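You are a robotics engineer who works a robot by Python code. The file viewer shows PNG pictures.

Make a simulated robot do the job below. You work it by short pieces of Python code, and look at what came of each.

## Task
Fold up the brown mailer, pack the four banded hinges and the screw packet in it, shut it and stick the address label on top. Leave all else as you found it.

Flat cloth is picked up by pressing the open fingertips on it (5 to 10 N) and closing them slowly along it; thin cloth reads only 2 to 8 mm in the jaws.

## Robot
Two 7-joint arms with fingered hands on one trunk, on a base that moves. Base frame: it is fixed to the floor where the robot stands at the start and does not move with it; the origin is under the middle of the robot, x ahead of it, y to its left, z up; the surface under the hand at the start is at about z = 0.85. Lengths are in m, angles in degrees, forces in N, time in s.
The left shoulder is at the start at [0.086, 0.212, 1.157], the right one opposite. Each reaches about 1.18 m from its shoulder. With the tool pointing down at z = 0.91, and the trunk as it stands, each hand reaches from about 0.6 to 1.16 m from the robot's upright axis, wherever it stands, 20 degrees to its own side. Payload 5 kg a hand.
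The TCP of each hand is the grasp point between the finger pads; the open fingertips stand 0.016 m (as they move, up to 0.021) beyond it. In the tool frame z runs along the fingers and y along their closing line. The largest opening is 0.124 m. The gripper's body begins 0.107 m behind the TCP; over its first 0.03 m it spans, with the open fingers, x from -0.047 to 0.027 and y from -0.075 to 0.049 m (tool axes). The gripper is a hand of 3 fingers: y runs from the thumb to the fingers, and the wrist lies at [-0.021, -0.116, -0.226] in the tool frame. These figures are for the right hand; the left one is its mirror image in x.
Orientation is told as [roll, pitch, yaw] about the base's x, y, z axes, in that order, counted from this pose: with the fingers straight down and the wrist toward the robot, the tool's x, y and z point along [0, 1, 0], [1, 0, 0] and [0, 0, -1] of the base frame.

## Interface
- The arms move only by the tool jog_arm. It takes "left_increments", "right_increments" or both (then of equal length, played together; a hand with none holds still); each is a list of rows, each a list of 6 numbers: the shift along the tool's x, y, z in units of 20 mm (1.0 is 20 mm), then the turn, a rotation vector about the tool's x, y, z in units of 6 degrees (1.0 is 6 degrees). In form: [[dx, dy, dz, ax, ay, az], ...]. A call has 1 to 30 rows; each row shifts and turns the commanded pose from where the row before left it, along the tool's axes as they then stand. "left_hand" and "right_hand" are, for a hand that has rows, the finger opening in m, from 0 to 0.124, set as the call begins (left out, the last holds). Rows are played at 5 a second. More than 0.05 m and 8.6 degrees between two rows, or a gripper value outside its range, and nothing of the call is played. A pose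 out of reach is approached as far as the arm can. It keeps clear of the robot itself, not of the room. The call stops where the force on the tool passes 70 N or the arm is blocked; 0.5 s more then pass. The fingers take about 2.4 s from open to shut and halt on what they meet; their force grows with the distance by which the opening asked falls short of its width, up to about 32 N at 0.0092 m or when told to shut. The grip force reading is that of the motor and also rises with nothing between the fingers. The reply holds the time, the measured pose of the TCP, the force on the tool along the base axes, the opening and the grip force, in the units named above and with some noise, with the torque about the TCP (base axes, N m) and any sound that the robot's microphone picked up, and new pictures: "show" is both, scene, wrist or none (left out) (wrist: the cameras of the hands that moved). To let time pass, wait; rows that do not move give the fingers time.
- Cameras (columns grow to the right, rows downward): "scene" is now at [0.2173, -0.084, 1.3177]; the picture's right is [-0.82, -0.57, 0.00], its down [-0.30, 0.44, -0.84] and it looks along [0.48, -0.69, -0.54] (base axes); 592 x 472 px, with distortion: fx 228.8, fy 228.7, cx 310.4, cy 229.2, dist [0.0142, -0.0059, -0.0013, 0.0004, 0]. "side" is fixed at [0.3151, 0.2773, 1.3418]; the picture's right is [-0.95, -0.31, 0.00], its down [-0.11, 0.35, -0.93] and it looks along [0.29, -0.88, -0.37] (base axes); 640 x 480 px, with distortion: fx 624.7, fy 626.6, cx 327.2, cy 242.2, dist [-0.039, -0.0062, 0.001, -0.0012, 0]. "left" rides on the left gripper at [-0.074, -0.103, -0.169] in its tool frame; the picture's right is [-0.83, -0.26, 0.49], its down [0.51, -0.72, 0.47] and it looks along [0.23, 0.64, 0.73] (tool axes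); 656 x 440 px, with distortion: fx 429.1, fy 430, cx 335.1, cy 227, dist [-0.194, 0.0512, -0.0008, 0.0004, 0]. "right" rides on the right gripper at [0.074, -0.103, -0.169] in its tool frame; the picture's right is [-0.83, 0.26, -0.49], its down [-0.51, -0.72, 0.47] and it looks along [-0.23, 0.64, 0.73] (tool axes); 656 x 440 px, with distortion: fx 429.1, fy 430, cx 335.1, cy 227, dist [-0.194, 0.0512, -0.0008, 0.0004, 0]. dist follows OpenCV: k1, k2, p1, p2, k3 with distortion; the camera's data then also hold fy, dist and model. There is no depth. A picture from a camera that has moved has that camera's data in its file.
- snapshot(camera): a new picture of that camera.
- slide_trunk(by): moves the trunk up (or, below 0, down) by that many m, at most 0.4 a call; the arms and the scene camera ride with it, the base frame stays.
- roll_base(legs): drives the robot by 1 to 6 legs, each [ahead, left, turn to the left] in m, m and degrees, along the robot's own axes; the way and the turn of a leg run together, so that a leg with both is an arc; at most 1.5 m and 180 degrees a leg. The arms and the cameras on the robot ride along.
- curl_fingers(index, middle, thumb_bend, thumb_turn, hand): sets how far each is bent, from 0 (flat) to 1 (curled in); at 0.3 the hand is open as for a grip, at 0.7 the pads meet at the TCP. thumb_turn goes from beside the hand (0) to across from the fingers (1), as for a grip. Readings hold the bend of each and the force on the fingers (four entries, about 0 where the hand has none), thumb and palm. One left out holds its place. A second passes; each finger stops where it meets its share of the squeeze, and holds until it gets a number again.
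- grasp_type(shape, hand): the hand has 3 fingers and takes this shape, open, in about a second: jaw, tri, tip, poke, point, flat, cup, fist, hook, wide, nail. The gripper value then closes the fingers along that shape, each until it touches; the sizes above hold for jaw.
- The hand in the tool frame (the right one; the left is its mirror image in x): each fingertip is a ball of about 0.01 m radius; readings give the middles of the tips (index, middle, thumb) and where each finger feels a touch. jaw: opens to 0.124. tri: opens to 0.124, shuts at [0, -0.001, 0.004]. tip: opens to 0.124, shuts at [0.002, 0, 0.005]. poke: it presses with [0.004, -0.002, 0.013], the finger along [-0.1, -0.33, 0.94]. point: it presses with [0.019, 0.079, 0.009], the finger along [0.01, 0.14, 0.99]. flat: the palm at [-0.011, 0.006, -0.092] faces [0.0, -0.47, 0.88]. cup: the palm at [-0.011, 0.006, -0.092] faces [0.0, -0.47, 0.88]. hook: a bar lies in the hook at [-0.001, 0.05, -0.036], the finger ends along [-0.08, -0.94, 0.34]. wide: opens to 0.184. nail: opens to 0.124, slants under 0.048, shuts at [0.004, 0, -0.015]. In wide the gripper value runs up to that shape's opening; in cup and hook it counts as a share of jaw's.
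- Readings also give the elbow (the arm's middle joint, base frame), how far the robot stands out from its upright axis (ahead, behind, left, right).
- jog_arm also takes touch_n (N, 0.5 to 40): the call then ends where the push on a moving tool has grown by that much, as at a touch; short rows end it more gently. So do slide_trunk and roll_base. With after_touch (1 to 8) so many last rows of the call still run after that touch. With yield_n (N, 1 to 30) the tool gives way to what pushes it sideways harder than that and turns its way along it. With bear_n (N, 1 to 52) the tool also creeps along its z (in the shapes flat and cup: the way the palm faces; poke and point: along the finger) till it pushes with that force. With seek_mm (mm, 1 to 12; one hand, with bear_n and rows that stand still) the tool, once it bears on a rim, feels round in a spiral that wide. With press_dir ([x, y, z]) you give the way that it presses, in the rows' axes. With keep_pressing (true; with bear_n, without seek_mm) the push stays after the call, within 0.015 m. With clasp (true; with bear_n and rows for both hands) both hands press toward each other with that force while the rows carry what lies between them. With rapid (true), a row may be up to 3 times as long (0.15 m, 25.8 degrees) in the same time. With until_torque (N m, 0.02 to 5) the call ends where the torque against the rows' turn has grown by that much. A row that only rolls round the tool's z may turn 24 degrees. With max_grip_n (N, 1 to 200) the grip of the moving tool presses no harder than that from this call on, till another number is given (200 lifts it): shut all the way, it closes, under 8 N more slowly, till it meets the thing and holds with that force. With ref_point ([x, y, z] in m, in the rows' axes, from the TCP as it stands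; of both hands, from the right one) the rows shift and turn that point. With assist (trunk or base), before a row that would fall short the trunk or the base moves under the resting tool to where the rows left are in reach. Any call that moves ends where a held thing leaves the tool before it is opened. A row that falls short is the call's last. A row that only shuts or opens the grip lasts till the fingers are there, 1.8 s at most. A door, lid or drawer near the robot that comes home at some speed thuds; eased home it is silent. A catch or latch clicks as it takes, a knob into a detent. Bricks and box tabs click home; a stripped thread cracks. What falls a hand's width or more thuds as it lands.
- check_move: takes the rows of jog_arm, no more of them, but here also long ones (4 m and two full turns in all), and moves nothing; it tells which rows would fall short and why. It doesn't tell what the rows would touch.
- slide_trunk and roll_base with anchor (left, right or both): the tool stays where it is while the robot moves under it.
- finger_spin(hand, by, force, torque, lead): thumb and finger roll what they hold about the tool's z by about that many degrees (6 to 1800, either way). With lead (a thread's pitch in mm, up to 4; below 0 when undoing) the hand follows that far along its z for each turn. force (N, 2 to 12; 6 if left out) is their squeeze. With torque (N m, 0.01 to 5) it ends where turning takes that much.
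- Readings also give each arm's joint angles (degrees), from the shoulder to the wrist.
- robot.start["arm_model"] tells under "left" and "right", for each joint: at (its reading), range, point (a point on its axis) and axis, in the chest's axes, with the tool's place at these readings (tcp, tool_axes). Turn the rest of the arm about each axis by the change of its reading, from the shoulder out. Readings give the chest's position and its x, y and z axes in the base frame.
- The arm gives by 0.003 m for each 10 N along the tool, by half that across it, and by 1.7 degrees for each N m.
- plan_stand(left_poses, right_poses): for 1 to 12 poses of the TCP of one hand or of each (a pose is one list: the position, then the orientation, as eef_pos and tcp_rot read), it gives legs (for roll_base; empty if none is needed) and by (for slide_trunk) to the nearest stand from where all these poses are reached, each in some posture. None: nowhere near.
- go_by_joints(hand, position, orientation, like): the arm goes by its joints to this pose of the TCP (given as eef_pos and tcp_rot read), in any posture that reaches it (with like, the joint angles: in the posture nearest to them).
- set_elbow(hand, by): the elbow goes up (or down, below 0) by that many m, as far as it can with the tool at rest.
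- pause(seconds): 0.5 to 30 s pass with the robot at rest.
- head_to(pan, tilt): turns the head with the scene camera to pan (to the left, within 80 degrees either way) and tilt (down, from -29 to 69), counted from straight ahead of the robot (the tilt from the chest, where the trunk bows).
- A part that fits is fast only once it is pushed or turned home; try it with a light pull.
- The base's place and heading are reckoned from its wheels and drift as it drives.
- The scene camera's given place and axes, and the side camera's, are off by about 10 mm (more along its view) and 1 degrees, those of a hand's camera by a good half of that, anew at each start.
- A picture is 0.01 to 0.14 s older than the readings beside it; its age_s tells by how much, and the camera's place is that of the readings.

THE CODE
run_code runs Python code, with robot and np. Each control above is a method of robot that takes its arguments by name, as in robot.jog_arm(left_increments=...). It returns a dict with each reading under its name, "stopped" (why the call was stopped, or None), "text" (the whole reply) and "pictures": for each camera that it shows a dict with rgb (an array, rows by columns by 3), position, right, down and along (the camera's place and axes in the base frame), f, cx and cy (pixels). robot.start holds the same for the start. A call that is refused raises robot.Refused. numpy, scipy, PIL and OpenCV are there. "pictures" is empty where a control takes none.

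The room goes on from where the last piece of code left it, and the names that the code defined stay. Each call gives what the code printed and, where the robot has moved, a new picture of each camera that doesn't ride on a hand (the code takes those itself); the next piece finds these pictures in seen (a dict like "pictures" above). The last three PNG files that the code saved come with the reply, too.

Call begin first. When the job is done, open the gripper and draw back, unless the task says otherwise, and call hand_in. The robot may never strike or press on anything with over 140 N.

Request:
begin()

```text
The code runs in /workdir/runs/start0.
t: 0.0
left_eef_pos: [0.8124, -0.0816, 1.1202]
left_tcp_rot: [0.1, 0.0, 0.0]
left_force: [-0.1, -0.5, 0.3]
left_wrist_torque: [-0.03, 0.0, -0.02]
left_grip_width: 0.1238
left_grip_force: 0.1
left_shape: jaw
left_bend: [0.3, 0.3, 0.3, 0.97]
left_finger forces: [0.1, 0.0, 0.1, 0.0, 0.0, 0.1]
left_fingertips: [[-0.0088, 0.0715, 0.0038], [0.0152, 0.0711, 0.0058], [-0.0003, -0.0722, 0.0015]]
left_joint angles: [104.7, 3.8, -39.8, 91.3, 27.0, -115.2, 45.1]
left_elbow: [0.5522, 0.2194, 1.0388]
right_eef_pos: [0.4379, -0.5458, 1.1329]
right_tcp_rot: [0.0, 0.0, 0.0]
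right_force: [1.3, -0.2, 0.0]
right_wrist_torque: [0.02, -0.01, -0.03]
right_grip_width: 0.1235
right_grip_force: 0.1
right_shape: jaw
right_bend: [0.3, 0.3, 0.3, 0.97]
right_finger forces: [0.0, 0.0, 0.0, 0.1, 0.1, 0.0]
right_fingertips: [[0.009, 0.071, 0.0045], [-0.0159, 0.0717, 0.005], [0.0003, -0.0723, 0.0022]]
right_joint angles: [11.7, 69.5, 68.7, 127.5, 86.9, -103.7, 18.7]
right_elbow: [0.049, -0.6713, 1.0238]
trunk travel left (down, up): [-0.35, 0.213]
robot x, y, heading: [0.0025, -0.0003, -0.0]
stands out: [0.909, 0.284, 0.302, 0.75]
chest position: [0.0696, -0.0, 1.1675]
chest axes: [[0.8428, 0.0, -0.5382], [0.0, 1.0, 0.0], [0.5382, 0.0, 0.8428]]
head pan, tilt: [-55.4, 32.4]
at 0 s; pictures: scene, side
```

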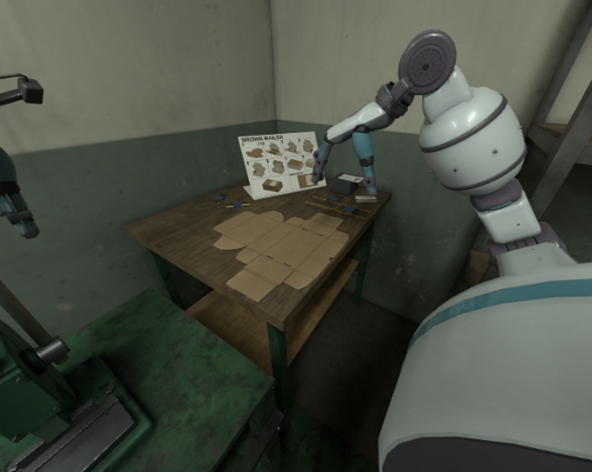

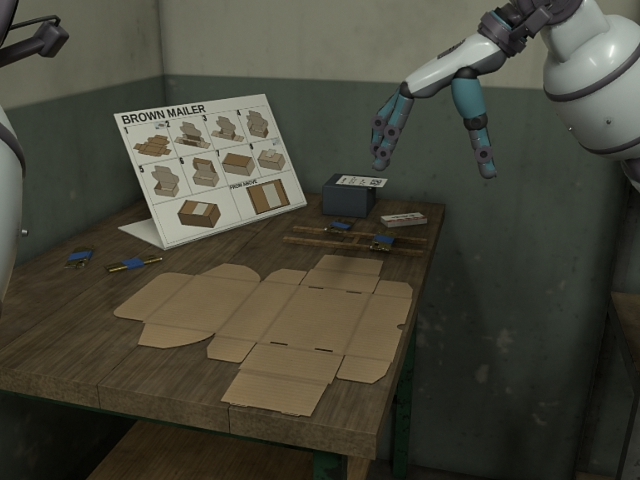

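```python
import numpy as np, cv2, time, json
from PIL import Image
print(robot.start.keys())
for k,v in robot.start.items():
    if k not in ('pictures','text'): print(k, v)
def save(p,name,scale=1,crop=None):
    a=p['rgb'] if isinstance(p,dict) else p
    if crop: a=a[crop[1]:crop[3],crop[0]:crop[2]]
    a=cv2.resize(a,None,fx=scale,fy=scale,interpolation=cv2.INTER_CUBIC)
    Image.fromarray(a).save(name)
P=robot.start['pictures']
for c in P: print(c,{k:v for k,v in P[c].items() if k!='rgb'})
save(P['side'],'a.png',4,(100,80,330,260))
save(P['side'],'b.png',2.5,(40,160,460,440))
r=robot.snapshot(camera='right')
print(r.keys())
```

```text
dict_keys(['stopped', 'text', 't', 'left_eef_pos', 'left_tcp_rot', 'left_force', 'left_wrist_torque', 'left_grip_width', 'left_grip_force', 'left_shape', 'left_bend', 'left_finger forces', 'left_fingertips', 'left_joint angles', 'left_elbow', 'right_eef_pos', 'right_tcp_rot', 'right_force', 'right_wrist_torque', 'right_grip_width', 'right_grip_force', 'right_shape', 'right_bend', 'right_finger forces', 'right_fingertips', 'right_joint angles', 'right_elbow', 'trunk travel left (down, up)', 'robot x, y, heading', 'stands out', 'chest position', 'chest axes', 'head pan, tilt', 'pictures', 'arm_model'])
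stopped None
t 0.0
left_eef_pos [0.8124, -0.0816, 1.1202]
left_tcp_rot [0.1, 0.0, 0.0]
left_force [-0.1, -0.5, 0.3]
left_wrist_torque [-0.03, 0.0, -0.02]
left_grip_width 0.1238
left_grip_force 0.1
left_shape jaw
left_bend [0.3, 0.3, 0.3, 0.97]
left_finger forces [0.1, 0.0, 0.1, 0.0, 0.0, 0.1]
left_fingertips [[-0.0088, 0.0715, 0.0038], [0.0152, 0.0711, 0.0058], [-0.0003, -0.0722, 0.0015]]
left_joint angles [104.7, 3.8, -39.8, 91.3, 27.0, -115.2, 45.1]
left_elbow [0.5522, 0.2194, 1.0388]
right_eef_pos [0.4379, -0.5458, 1.1329]
right_tcp_rot [0.0, 0.0, 0.0]
right_force [1.3, -0.2, 0.0]
right_wrist_torque [0.02, -0.01, -0.03]
right_grip_width 0.1235
right_grip_force 0.1
right_shape jaw
right_bend [0.3, 0.3, 0.3, 0.97]
right_finger forces [0.0, 0.0, 0.0, 0.1, 0.1, 0.0]
right_fingertips [[0.009, 0.071, 0.0045], [-0.0159, 0.0717, 0.005], [0.0003, -0.0723, 0.0022]]
right_joint angles [11.7, 69.5, 68.7, 127.5, 86.9, -103.7, 18.7]
right_elbow [0.049, -0.6713, 1.0238]
trunk travel left (down, up) [-0.35, 0.213]
robot x, y, heading [0.0025, -0.0003, -0.0]
stands out [0.909, 0.284, 0.302, 0.75]
chest position [0.0696, -0.0, 1.1675]
chest axes [[0.8428, 0.0, -0.5382], [0.0, 1.0, 0.0], [0.5382, 0.0, 0.8428]]
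head pan, tilt [-55.4, 32.4]
arm_model {'left': {'at': [104.74, 3.83, -39.85, 91.26, 27.01, -115.17, 45.06], 'range': [[-66.0, 170.0], [-23.0, 147.0], [-147.0, 147.0], [2.0, 144.0], [-164.0, 164.0], [-115.0, 115.0], [-172.0, 172.0]], 'point': [[0.02, 0.1279, 0.0], [0.02, 0.2117, 0.0], [0.1585, 0.2213, 0.0364], [0.4761, 0.2207, 0.1485], [0.4858, 0.1321, 0.2639], [0.4332, -0.0603, 0.4884], [0.4848, -0.0603, 0.4692]], 'axis': [[0.0, -1.0, 0.0], [-0.2545, 0.0, 0.9671], [-0.9649, -0.0668, -0.254], [0.2127, -0.766, -0.6066], [0.1752, 0.6407, -0.7476], [-0.2471, -0.7064, -0.6633], [-0.937, -0.0001, 0.3492]], 'slides': [False, False, False, False, False, False, False], 'tcp': [0.6522, -0.0816, 0.3606], 'tool_axes': [[-0.0001, 1.0, 0.0], [0.8428, 0.0001, 0.5382], [0.5382, 0.0, -0.8428]]}, 'right': {'at': [11.68, 69.45, 68.7, 127.55, 86.93, -103.74, 18.69], 'range': [[-66.0, 170.0], [-23.0, 147.0], [-147.0, 147.0], [2.0, 144.0], [-164.0, 164.0], [-115.0, 115.0], [-172.0, 172.0]], 'point': [[0.02, -0.128, 0.0], [0.02, -0.2117, 0.0], [0.0302, -0.3461, -0.0493], [0.0604, -0.6715, -0.1311], [0.0803, -0.6613, 0.013], [0.1099, -0.5677, 0.2968], [0.1614, -0.5677, 0.2776]], 'axis': [[0.0, -1.0, 0.0], [-0.9793, 0.0, -0.2025], [0.0711, -0.9364, -0.3437], [-0.9813, -0.1275, 0.1444], [0.0986, 0.3114, 0.9451], [0.1126, -0.9472, 0.3004], [0.937, 0.0007, -0.3492]], 'slides': [False, False, False, False, False, False, False], 'tcp': [0.3288, -0.5462, 0.169], 'tool_axes': [[-0.0007, 1.0, 0.0], [0.8428, 0.0006, 0.5382], [0.5382, 0.0004, -0.8428]]}}
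scene {'position': array([ 0.2173, -0.084 ,  1.3177]), 'right': array([-0.8228, -0.5683,  0.    ]), 'down': array([-0.3048,  0.4413, -0.844 ]), 'along': array([ 0.4796, -0.6945, -0.5363]), 'f': 228.8, 'cx': 310.4, 'cy': 229.2, 'fy': 228.7, 'dist': array([ 0.0142, -0.0059, -0.0013,  0.0004,  0.    ]), 'model': 'radial', 'age_s': 0.036}
right {'position': array([ 0.3342, -0.4725,  1.3015]), 'right': array([ 0.2618, -0.8294,  0.4934]), 'down': array([-0.7221, -0.5076, -0.47  ]), 'along': array([ 0.6403, -0.2333, -0.7319]), 'f': 429.1, 'cx': 335.1, 'cy': 227.0, 'fy': 430.0, 'dist': array([-0.194 ,  0.0512, -0.0008,  0.0004,  0.    ]), 'model': 'radial', 'age_s': 0.035}
left {'position': array([ 0.7092, -0.1561,  1.2906]), 'right': array([-0.261 , -0.8303, -0.4924]), 'down': array([-0.7219,  0.5066, -0.4715]), 'along': array([ 0.641 ,  0.2324, -0.7316]), 'f': 429.1, 'cx': 335.1, 'cy': 227.0, 'fy': 430.0, 'dist': array([-0.194 ,  0.0512, -0.0008,  0.0004,  0.    ]), 'model': 'radial', 'age_s': 0.042}
side {'position': array([0.3151, 0.2773, 1.3418]), 'right': array([-0.9508, -0.3098,  0.    ]), 'down': array([-0.1143,  0.3508, -0.9294]), 'along': array([ 0.2879, -0.8837, -0.369 ]), 'f': 624.7, 'cx': 327.2, 'cy': 242.2, 'fy': 626.6, 'dist': array([-0.039 , -0.0062,  0.001 , -0.0012,  0.    ]), 'model': 'radial', 'age_s': 0.018}
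dict_keys(['stopped', 'text', 'taken', 'pictures'])
at 0 s; pictures: a.png, b.png
```

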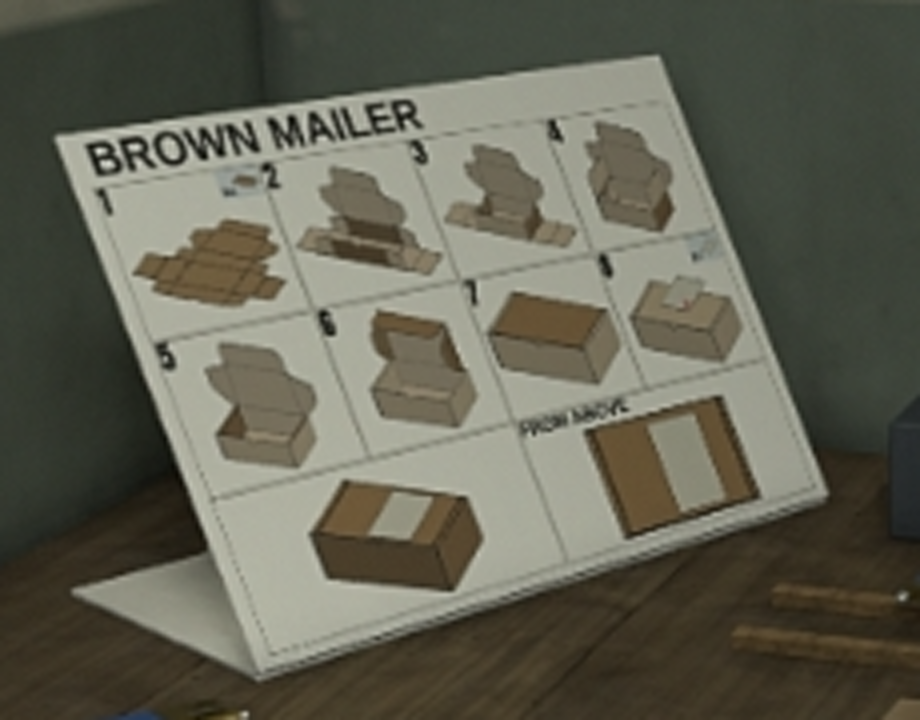

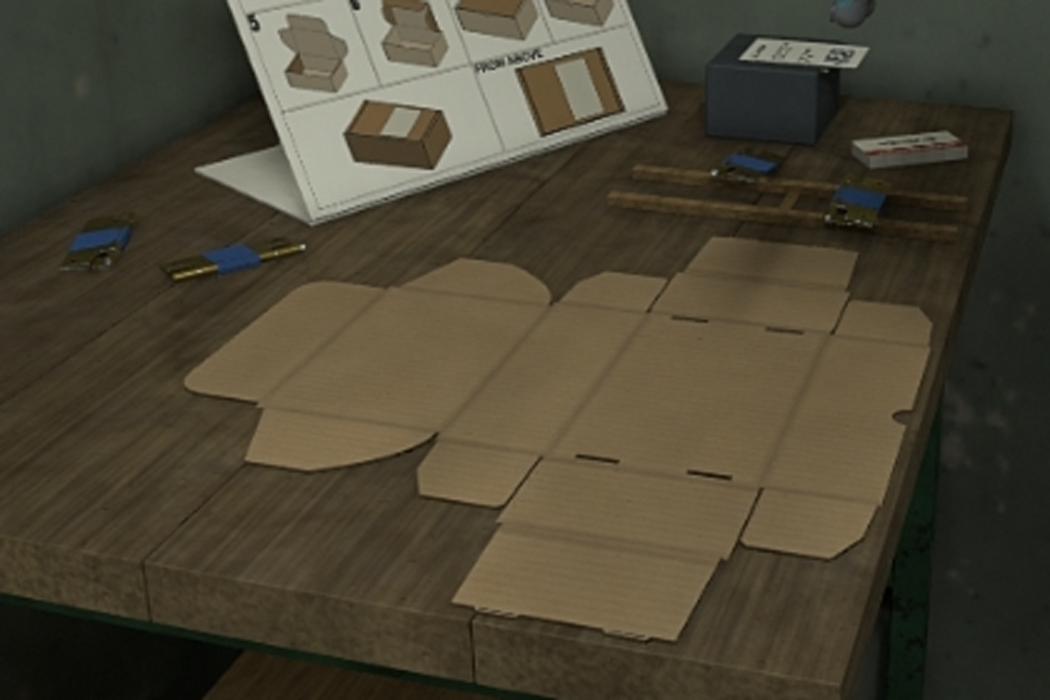

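```python
from scipy.spatial.transform import Rotation as Rot
def Kd(p):
    K=np.array([[p['f'],0,p['cx']],[0,p.get('fy',p['f']),p['cy']],[0,0,1.]])
    return K,np.array(p.get('dist',np.zeros(5)),float)
def Rc(p): return np.array([p['right'],p['down'],p['along']],float)
def ray(p,uv):
    K,d=Kd(p)
    n=cv2.undistortPointsIter(np.array(uv,float).reshape(-1,1,2),K,d,None,None,(3,50,1e-9)).reshape(-1,2)
    v=np.c_[n,np.ones(len(n))]@Rc(p)
    return v/np.linalg.norm(v,axis=1,keepdims=True)
def onz(p,uv,z):
    v=ray(p,uv); o=np.array(p['position'])
    return o+v*((z-o[2])/v[:,2])[:,None]
def proj(p,X):
    K,d=Kd(p)
    Xc=(np.array(X,float).reshape(-1,3)-np.array(p['position']))@Rc(p).T
    uv,_=cv2.projectPoints(Xc,np.zeros(3),np.zeros(3),K,d)
    return uv.reshape(-1,2)
np.set_printoptions(precision=4,suppress=True,linewidth=160)
S0=P['side']
pts={'tab corner near':(376,433),'tab far right':(445,205),'tab front left':(0,366),'flap near L':(222,401),'flap near R':(311,416),'flap far L':(325,255),'flap far R':(383,261),'lid tip':(114,313),'lid tip2':(170,272),'notch':(402,326),'base nr':(345,356),'base nl':(256,343),'base fr':(373,294),'base fl':(300,285)}
for k,v in pts.items(): print(k,onz(S0,v,0.85))
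ims=[]
for pan,tilt in [(0,35),(55,35),(-80,45)]:
    r=robot.head_to(pan=pan,tilt=tilt)
    ims.append(r['pictures']['scene']['rgb'])
Image.fromarray(np.hstack(ims)).save('a.png')
Image.fromarray(np.hstack([P['left']['rgb'],P['right']['rgb']])).save('b.png')
```

```text
tab corner near [[ 0.4494 -0.3259  0.85  ]]
tab far right [[ 0.4954 -1.2328  0.85  ]]
tab front left [[ 0.9968 -0.299   0.85  ]]
flap near L [[ 0.6559 -0.326   0.85  ]]
flap near R [[ 0.5352 -0.3327  0.85  ]]
flap far L [[ 0.6813 -0.8324  0.85  ]]
flap far R [[ 0.5623 -0.839   0.85  ]]
lid tip [[ 0.9379 -0.4877  0.85  ]]
lid tip2 [[ 0.9365 -0.6616  0.85  ]]
notch [[ 0.4731 -0.5937  0.85  ]]
base nr [[ 0.5345 -0.4804  0.85  ]]
base nl [[ 0.6735 -0.4737  0.85  ]]
base fr [[ 0.5453 -0.6905  0.85  ]]
base fl [[ 0.6807 -0.685   0.85  ]]
at 6 s; pictures: scene, side, a.png, b.png
```

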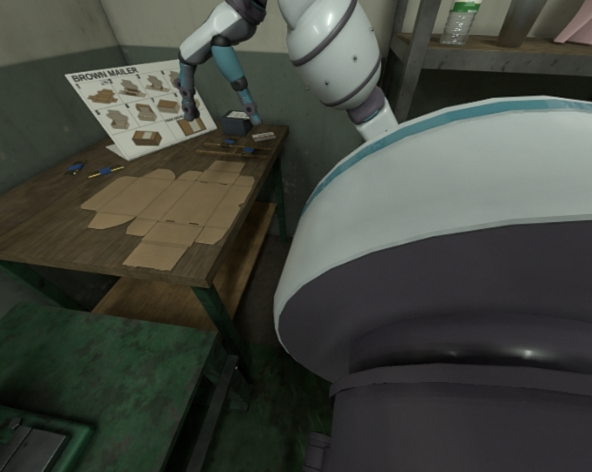

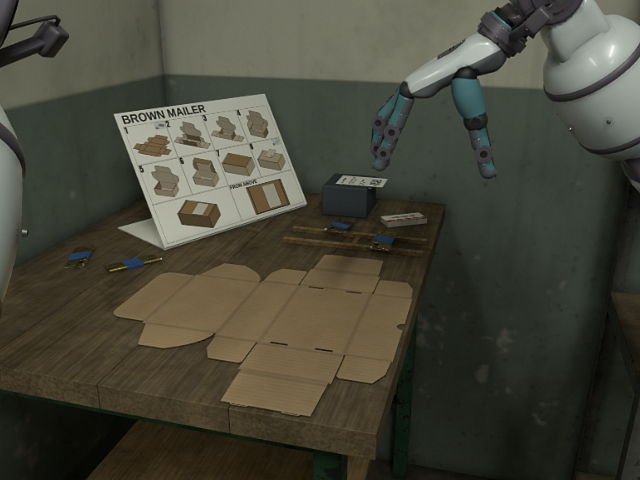

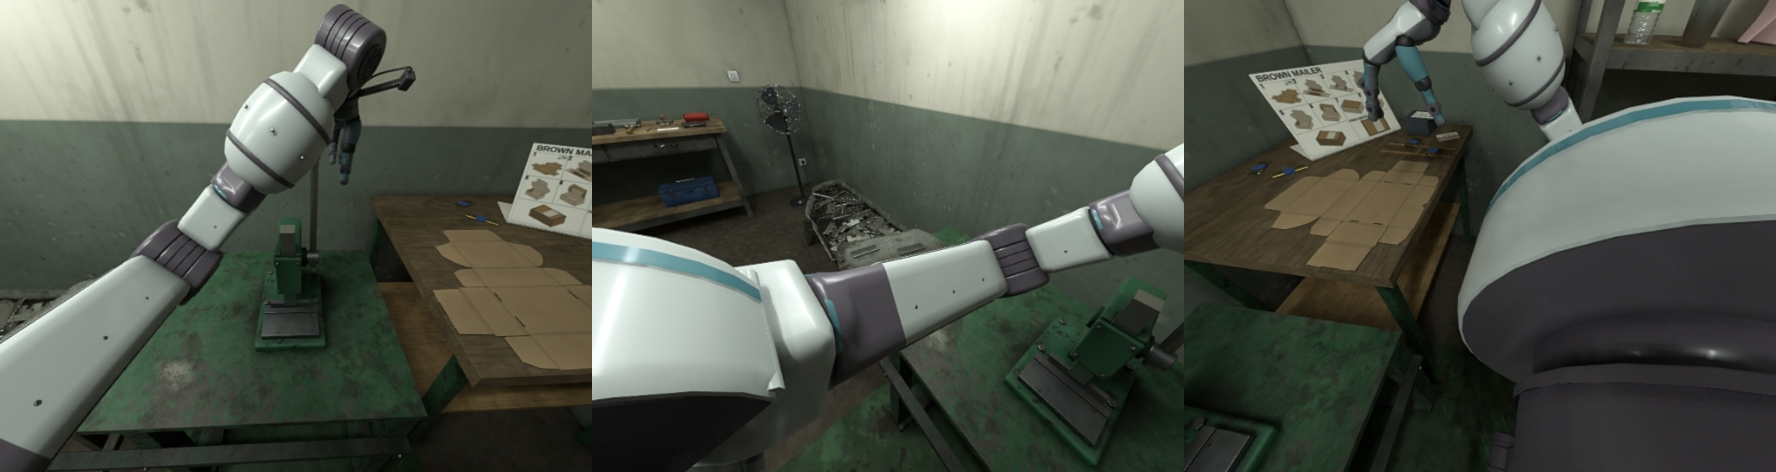

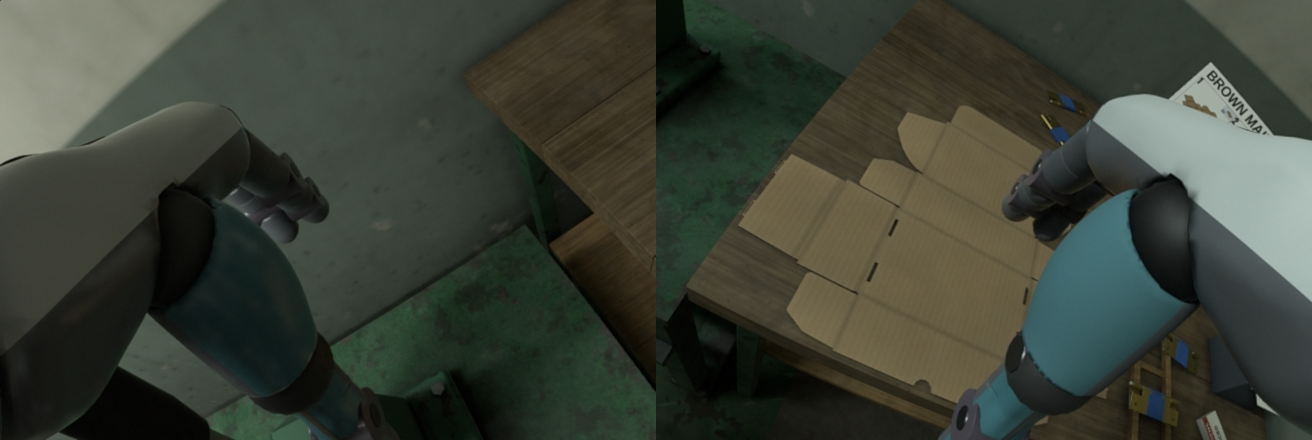

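```python
V={}
ims=[]
for pan,tilt in [(-80,10),(-80,30),(-30,55),(80,30)]:
    r=robot.head_to(pan=pan,tilt=tilt)
    V[(pan,tilt)]=r['pictures']['scene']
    ims.append(r['pictures']['scene']['rgb'])
    print(r['pictures']['scene']['position'],r['head pan, tilt'])
Image.fromarray(np.vstack([np.hstack(ims[:2]),np.hstack(ims[2:])])).save('a.png')
```

```text
[ 0.1782 -0.1061  1.3591] [-79.9, 10.1]
[ 0.1774 -0.1019  1.3222] [-79.9, 29.9]
[ 0.2293 -0.0404  1.2813] [-30.0, 54.9]
[0.1772 0.102  1.3221] [80.0, 30.0]
at 12 s; pictures: scene, side, a.png
```

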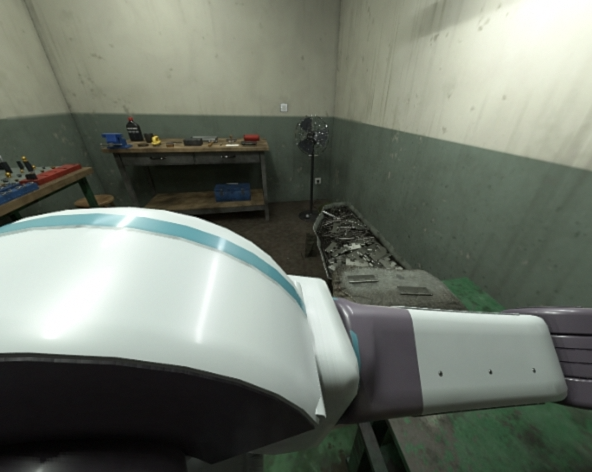

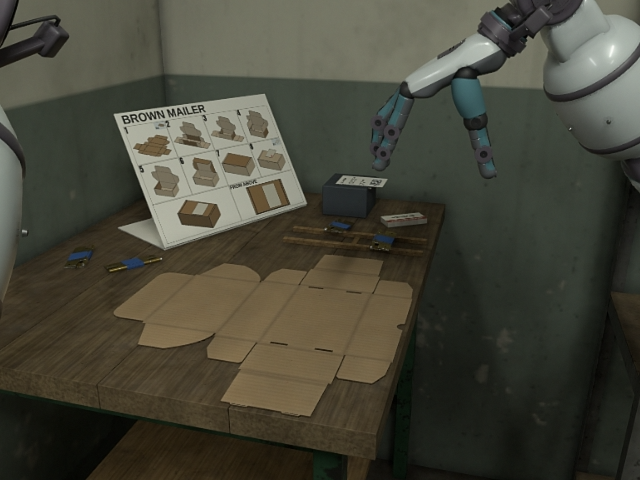

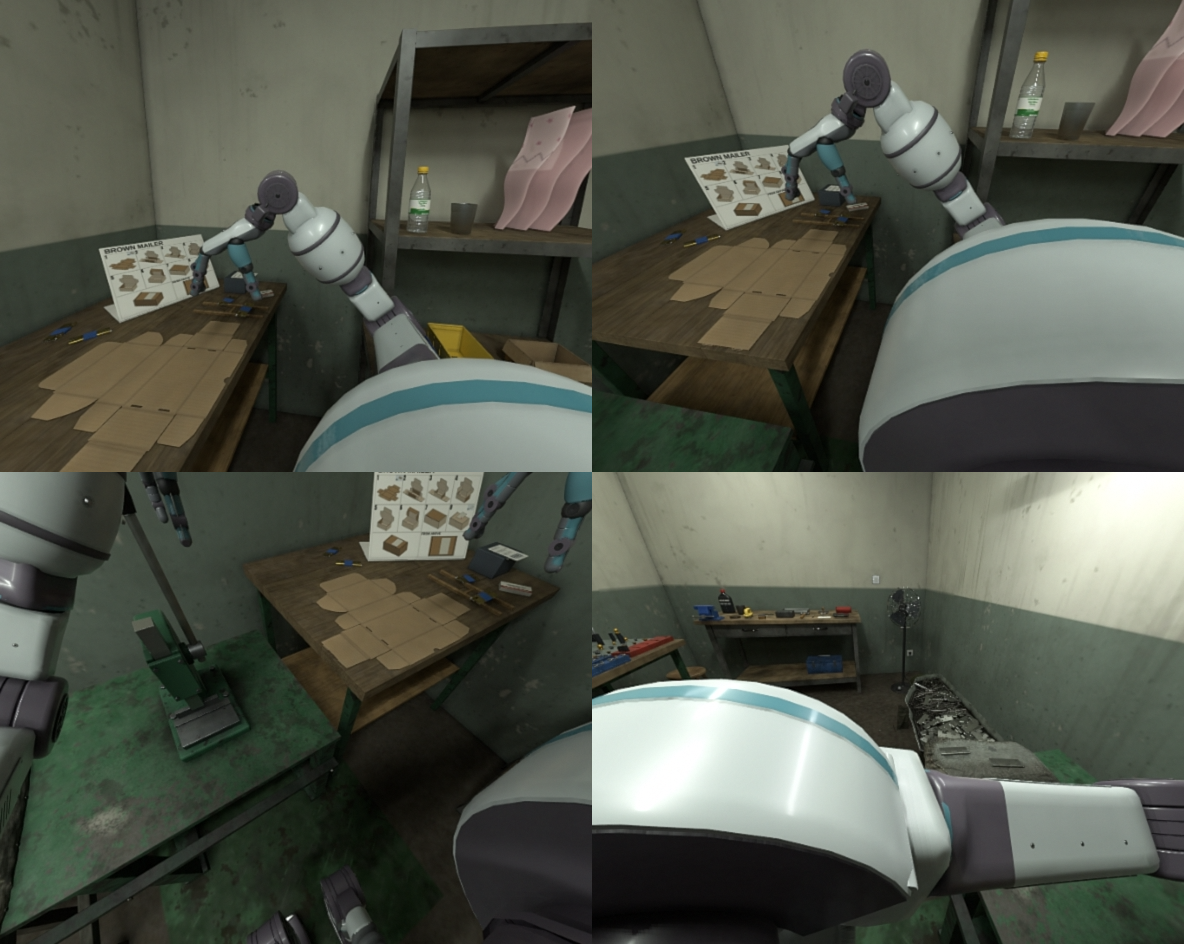

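```python
def tri(obs):
    A=np.zeros((3,3));b=np.zeros(3)
    for p,uv in obs:
        v=ray(p,uv)[0];M=np.eye(3)-np.outer(v,v);A+=M;b+=M@np.array(p['position'])
    X=np.linalg.solve(A,b)
    return X,[np.round(proj(p,X)[0]-uv,1) for p,uv in obs]
def ony(p,uv,y):
    v=ray(p,uv); o=np.array(p['position'])
    return o+v*((y-o[1])/v[:,1])[:,None]
def onx(p,uv,x):
    v=ray(p,uv); o=np.array(p['position'])
    return o+v*((x-o[0])/v[:,0])[:,None]
a=V[(-80,10)]
print('floor-wall',onz(a,[(280,412),(305,416)],0))
print('floor-wall',onz(V[(-30,55)],[(440,700-472),(500,763-472)],0))
print('back post top',ony(a,[(380,95),(368,225)],-1.28))
z=ony(a,[(380,95)],-1.28)[0,2]
print('front post top',onz(a,[(405,31),(590,24)],z))
print('side shelf', ony(S0,[(613,293)],-1.28))
g=V[(-30,55)]
print('table', onz(g,[(243,566-472),(362,693-472),(557,588-472)],0.85))
for z in (0.6,0.7):print('green', onz(g,[(340,735-472),(257,630-472),(0,920-472)],z))
print(tri([(g,(243,566-472)),(P['left'],(463,73))]))
print(tri([(g,(362,693-472)),(P['right'],(686-656,287)),(S0,(376,433))]))
save(a,'a.png',2)
save(g,'b.png',2)
```

```text
floor-wall [[ 0.5729 -1.2517  0.    ]
 [ 0.4162 -1.2541  0.    ]]
floor-wall [[ 0.5735 -1.2613  0.    ]
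 [ 0.0919 -1.2111  0.    ]]
back post top [[ 0.0665 -1.28    1.7753]
 [ 0.0923 -1.28    1.1775]]
front post top [[ 0.0514 -0.8468  1.7753]
 [-0.4135 -0.8995  1.7753]]
side shelf [[ 0.0639 -1.28    0.6478]]
table [[ 1.1788 -0.2853  0.85  ]
 [ 0.451  -0.3089  0.85  ]
 [ 0.4784 -1.1703  0.85  ]]
green [[ 0.4767 -0.2957  0.6   ]
 [ 1.1165 -0.2662  0.6   ]
 [ 0.4744  0.6026  0.6   ]]
green [[ 0.4404 -0.2582  0.7   ]
 [ 0.9863 -0.2331  0.7   ]
 [ 0.4384  0.5082  0.7   ]]
(array([ 1.2748, -0.3064,  0.8068]), [array([-0.8,  0.1]), array([ 1.9, -0.9])])
(array([ 0.4573, -0.332 ,  0.8346]), [array([ 4.8, -1.8]), array([-4.9, -1.8]), array([-5.4,  5.8])])
at 12 s; pictures: a.png, b.png
```

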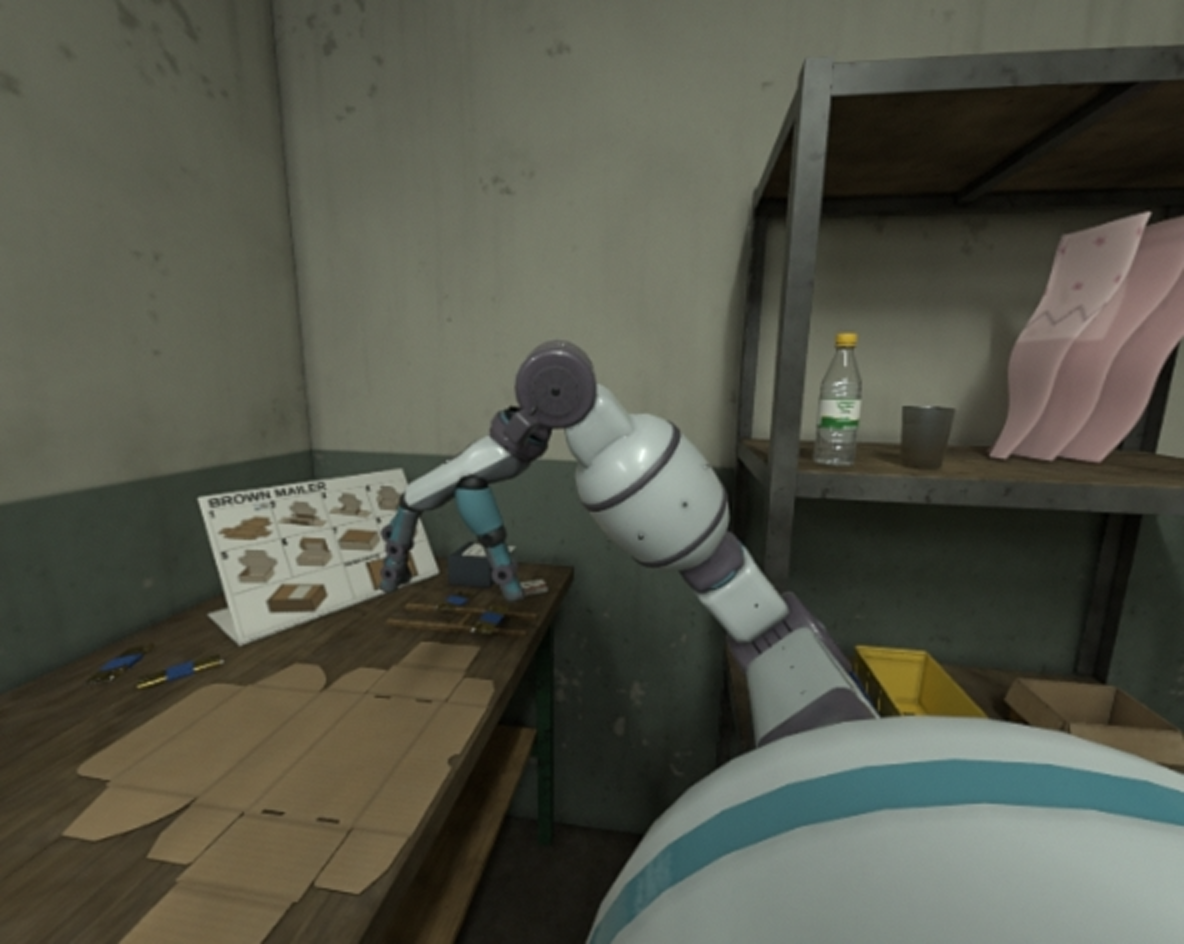

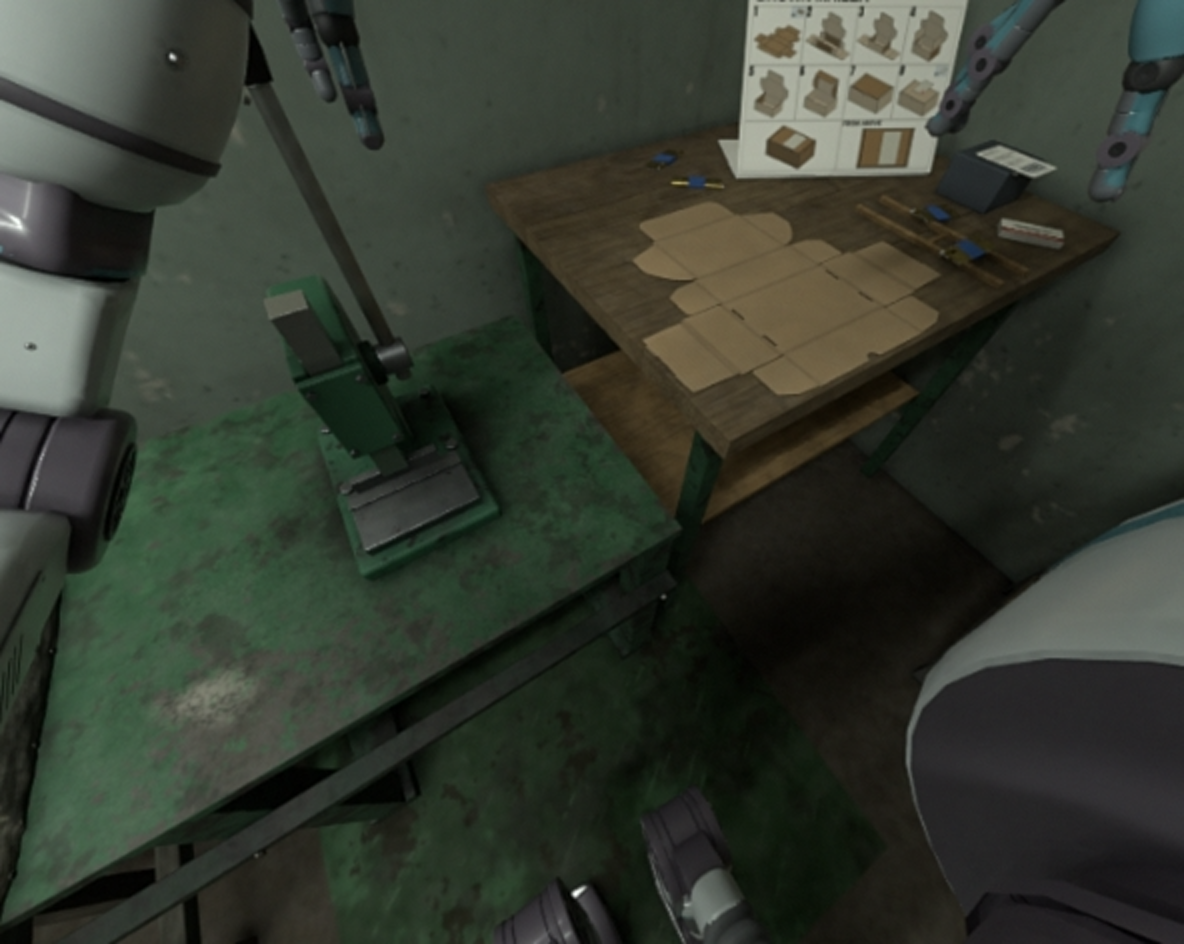

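```python
R0=np.array([[0,1,0],[1,0,0],[0,0,-1.]]).T
def Rt(rpy): return Rot.from_euler('xyz',rpy,degrees=True).as_matrix()@R0
def rpy(R): return Rot.from_matrix(R@R0.T).as_euler('xyz',degrees=True)
def A(*a): return np.array(a if len(a)>1 else a[0],float)
def unit(v): v=np.array(v,float); return v/np.linalg.norm(v)
def RA(ax,deg): return Rot.from_rotvec(unit(ax)*np.radians(deg)).as_matrix()
ST={'r':dict(robot.start)}
def upd(r):
    ST['r'].update({k:v for k,v in r.items()}); return r
def pose(h):
    r=ST['r']; return A(r[h+'_eef_pos']),Rt(r[h+'_tcp_rot'])
def interp(p0,Ra,p1,Rb,step,astep,n=None):
    rv=Rot.from_matrix(Ra.T@Rb).as_rotvec()
    if n is None: n=max(1,int(np.ceil(max(np.linalg.norm(p1-p0)/step,np.degrees(np.linalg.norm(rv))/astep)-1e-6)))
    return [(p0+(p1-p0)*i/n,Ra@Rot.from_rotvec(rv*i/n).as_matrix()) for i in range(1,n+1)]
def torows(p,R,L):
    rows=[]
    for q,Q in L:
        rows.append([float(x) for x in np.r_[R.T@(q-p)/0.02,np.degrees(Rot.from_matrix(R.T@Q).as_rotvec())/6]]); p,R=q,Q
    return rows
def dense(p,R,W,step,astep):
    L=[]
    for q,Q in W:
        Q=R if Q is None else Q
        L+=interp(p,R,A(q),Q,step,astep); p,R=A(q),Q
    return L
def brief(h,r=None):
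    r=r or ST['r']
    print(h,'pos',r[h+'_eef_pos'],'rot',r[h+'_tcp_rot'],'F',r[h+'_force'],'w',r[h+'_grip_width'],'ff',r[h+'_finger forces'],'elb',r[h+'_elbow'],'q',r[h+'_joint angles'],'STOP '+str(r['stopped']) if r['stopped'] else '')
CAMP={'right':A(0.074,-0.103,-0.169),'left':A(-0.074,-0.103,-0.169)}
CAMR={h:(Rc(P[h])@Rt(robot.start[h+'_tcp_rot'])) for h in ('left','right')}  # rows right,down,along in tool axes
print(CAMR)
def campose(h,cpos,target,down=(0,0,-1)):
    al=unit(A(target)-A(cpos)); d=A(down); d=unit(d-al*(d@al)); ri=np.cross(d,al)
    R=np.array([ri,d,al]).T@CAMR[h]
    U,_,Vt=np.linalg.svd(R);R=U@Vt
    return A(cpos)-R@CAMP[h],R
print(onz(S0,[(165,249),(307,205),(118,227)],0.85))
for cp,dn in [((0.6,-0.72,1.2),(0,0,-1)),((0.6,-0.72,1.2),(-0.3,-0.3,-1))]:
    p,R=campose('right',cp,(0.87,-0.99,0.96),dn); print(p,rpy(R))
    p0,Ra=pose('right')
    print(robot.check_move(right_increments=torows(p0,Ra,interp(p0,Ra,p,R,0.04,8)))['text'])
```

```text
{'left': array([[-0.8312, -0.261 ,  0.491 ],
       [ 0.5058, -0.7219,  0.4724],
       [ 0.2311,  0.641 ,  0.732 ]]), 'right': array([[-0.8294,  0.2618, -0.4934],
       [-0.5076, -0.7221,  0.47  ],
       [-0.2333,  0.6403,  0.7319]])}
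[[ 1.0079 -0.7598  0.85  ]
 [ 0.8251 -1.1246  0.85  ]
 [ 1.1817 -0.8422  0.85  ]]
[ 0.7043 -0.8313  1.0538] [ 35.1239 -15.7035 -60.7824]
every row is in reach
right fingertips at the last pose, as now bent (base frame): [[0.746, -0.886, 1.075], [0.731, -0.9, 1.061], [0.671, -0.771, 1.033]]
[ 0.6937 -0.847   1.0595] [ 11.7376 -17.7693 -39.6112]
every row is in reach
right fingertips at the last pose, as now bent (base frame): [[0.752, -0.883, 1.08], [0.739, -0.904, 1.074], [0.642, -0.804, 1.036]]
at 12 s; pictures: scene, side
```

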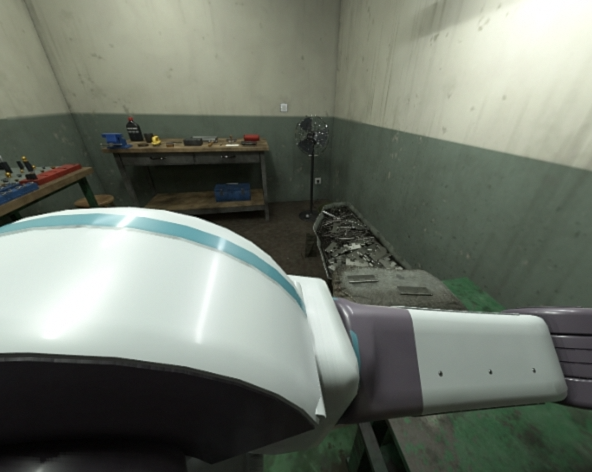

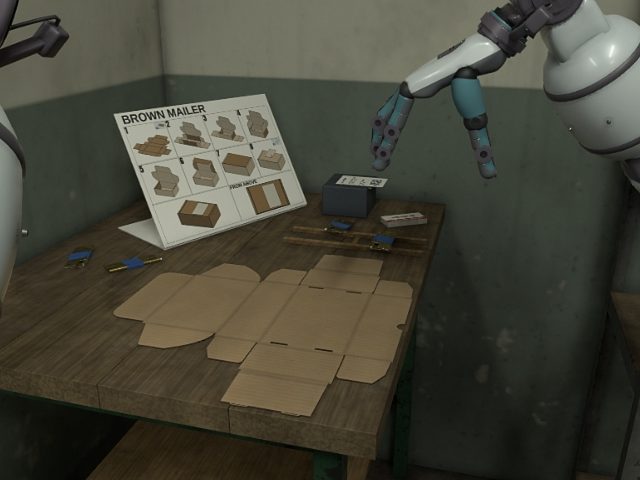

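```python
CMD={h:pose(h) for h in ('left','right')}
def sync(h=None):
    for k in ([h] if h else ('left','right')): CMD[k]=pose(k)
LOG=[]
def play(L=None,Rr=None,lw=None,rw=None,quiet=False,**kw):
    """L,Rr: dense lists of absolute poses"""
    T={'left':L,'right':Rr}; T={h:list(v) for h,v in T.items() if v}
    n=max(len(v) for v in T.values())
    for h in T: T[h]+=[T[h][-1]]*(n-len(T[h]))
    for i in range(0,n,30):
        a={h+'_increments':torows(*CMD[h],T[h][i:i+30]) for h in T}
        if lw is not None and i==0: a['left_hand']=lw
        if rw is not None and i==0: a['right_hand']=rw
        r=upd(robot.jog_arm(**a,**kw)); LOG.append(r['text'])
        for h in T: CMD[h]=T[h][i:i+30][-1]
        if r['stopped']:
            for h in T: sync(h)
            break
    if not quiet or r['stopped']:
        for h in T:
            brief(h,r); p,R=pose(h)
            print('   err mm',np.round((p-T[h][-1][0])*1000,1),'deg',np.round(np.degrees(Rot.from_matrix(R@T[h][-1][1].T).as_rotvec()),1))
    ex=[l for l in r['text'].split('\n') if not l.startswith(('t:','left_','right_','trunk travel','robot x','stands out','chest ','head pan'))]
    if ex: print('   NOTE',ex)
    return r
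def go(h,W,step=0.025,astep=5,w=None,hold=0,**kw):
    L=dense(*CMD[h],W,step,astep); L+=[L[-1]]*hold
    return play(L=L,lw=w,**kw) if h=='left' else play(Rr=L,rw=w,**kw)
def snap(c): return robot.snapshot(camera=c)['pictures'][c]
upd(robot.head_to(pan=-50,tilt=35))
p,R=campose('right',(0.6,-0.75,1.2),(0.92,-1.05,0.96),(-0.15,-0.15,-1)); print(p,rpy(R))
r=go('right',[(p,R)])
c1=snap('right'); save(c1,'a.png',2)
```

```text
[ 0.7082 -0.8717  1.0654] [ 23.6937 -21.2435 -48.4165]
right pos [0.7097, -0.8716, 1.065] rot [23.7, -21.0, -48.4] F [-0.9, 0.0, -0.8] w 0.1241 ff [0.1, 0.0, 0.0, 0.0, 0.1, 0.0] elb [0.0972, -0.6859, 1.0911] q [16.4, 80.5, 34.3, 83.9, 59.8, -46.6, 45.5] 
   err mm [ 1.5  0.1 -0.4] deg [0.2 0.2 0. ]
   NOTE ["right joints allow a turn about the tool's z of: [150.0, -50.0]"]
at 19 s; pictures: scene, side, a.png
```

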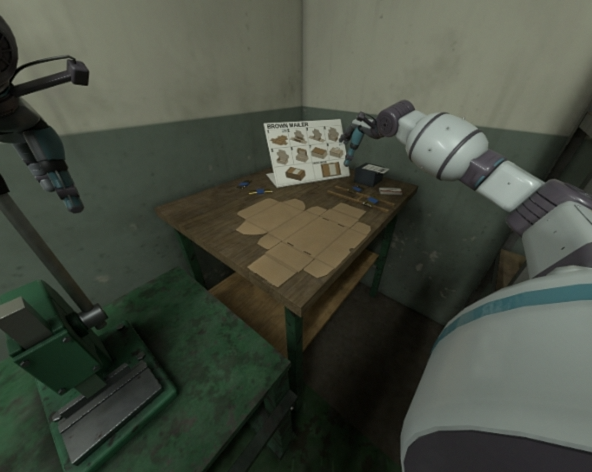

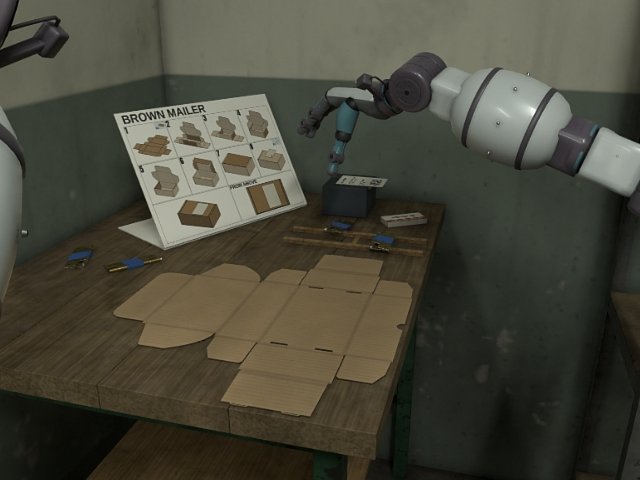

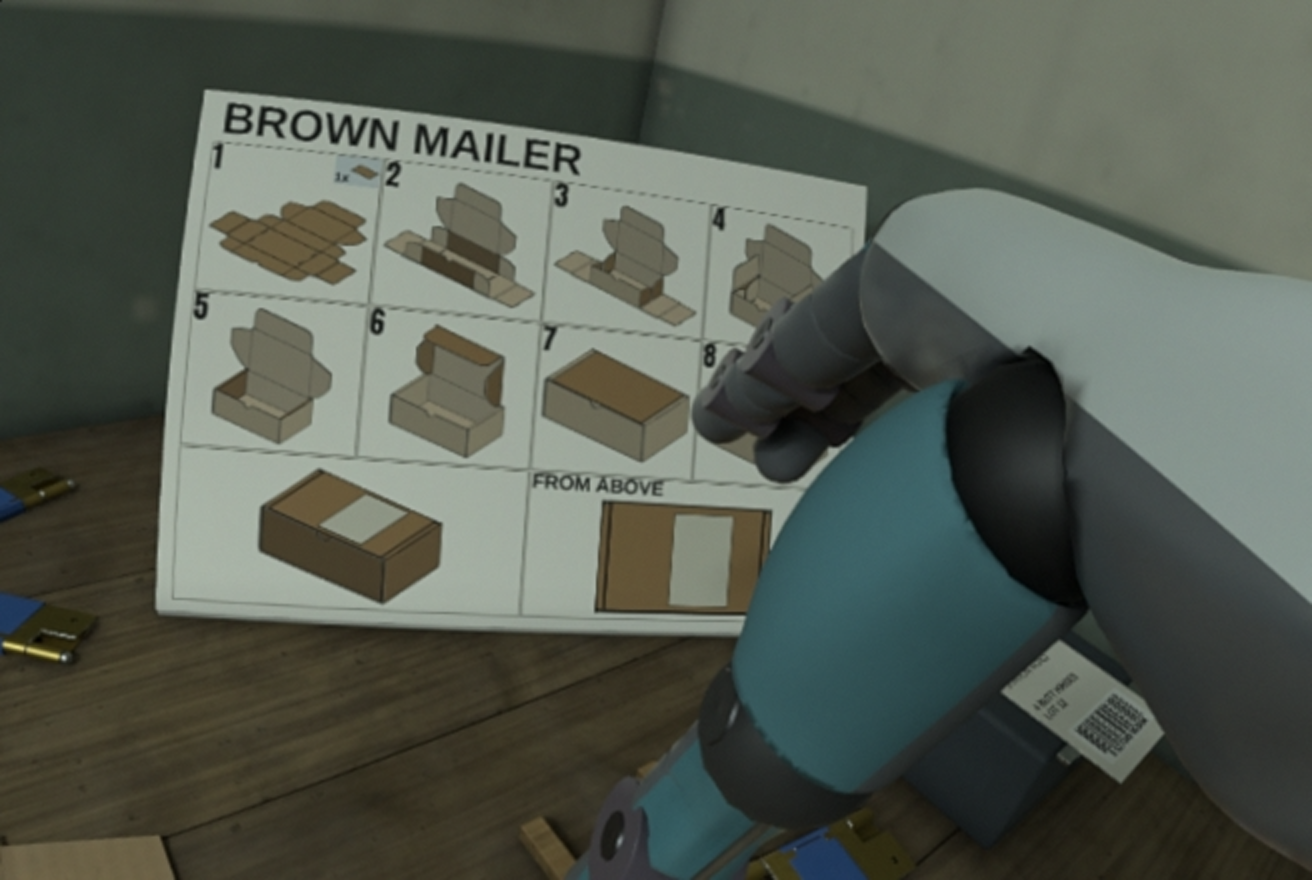

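```python
p,R=campose('right',(0.70,-0.78,1.19),(0.97,-1.02,1.0),(-0.15,-0.15,-1)); print(p,rpy(R))
r=go('right',[(p,R)])
c2=snap('right'); save(c2,'a.png',2.5,(0,0,460,440))
p,R=campose('right',(0.66,-0.86,1.2),(0.88,-1.17,0.98),(-0.15,-0.15,-1)); print(p,rpy(R))
p0,Ra=pose('right')
print(robot.check_move(right_increments=torows(p0,Ra,interp(p0,Ra,p,R,0.04,8)))['text'])
r=go('right',[(p,R)])
c3=snap('right'); save(c3,'b.png',2.5,(0,0,460,440))
```

```text
[ 0.8131 -0.9002  1.058 ] [ 23.9455 -22.1687 -47.0694]
right pos [0.8135, -0.9, 1.0562] rot [23.7, -21.8, -46.9] F [-0.5, -0.6, -0.1] w 0.1241 ff [0.0, 0.1, 0.1, 0.1, 0.1, 0.1] elb [0.2068, -0.667, 1.2535] q [-5.9, 106.7, 22.9, 63.5, 91.3, -19.3, 44.8] 
   err mm [ 0.4  0.2 -1.8] deg [0.1 0.4 0.1]
   NOTE ["right joints allow a turn about the tool's z of: [100.0, 0.0]"]
[ 0.7397 -0.9983  1.0616] [ 23.2658 -19.8992 -59.5941]
every row is in reach
right fingertips at the last pose, as now bent (base frame): [[0.781, -1.051, 1.087], [0.764, -1.067, 1.077], [0.706, -0.94, 1.036]]
right pos [0.7387, -0.9994, 1.0634] rot [23.4, -19.9, -59.5] F [0.4, 0.8, -0.4] w 0.1241 ff [0.1, 0.0, 0.1, 0.0, 0.0, 0.0] elb [0.1746, -0.6751, 1.237] q [1.9, 102.8, 18.5, 59.1, 81.7, -26.5, 53.2] 
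   err mm [-1.  -1.1  1.8] deg [ 0.1 -0.1  0.1]
   NOTE ["right joints allow a turn about the tool's z of: [80.0, 0.0]"]
at 22 s; pictures: scene, side, a.png, b.png
```

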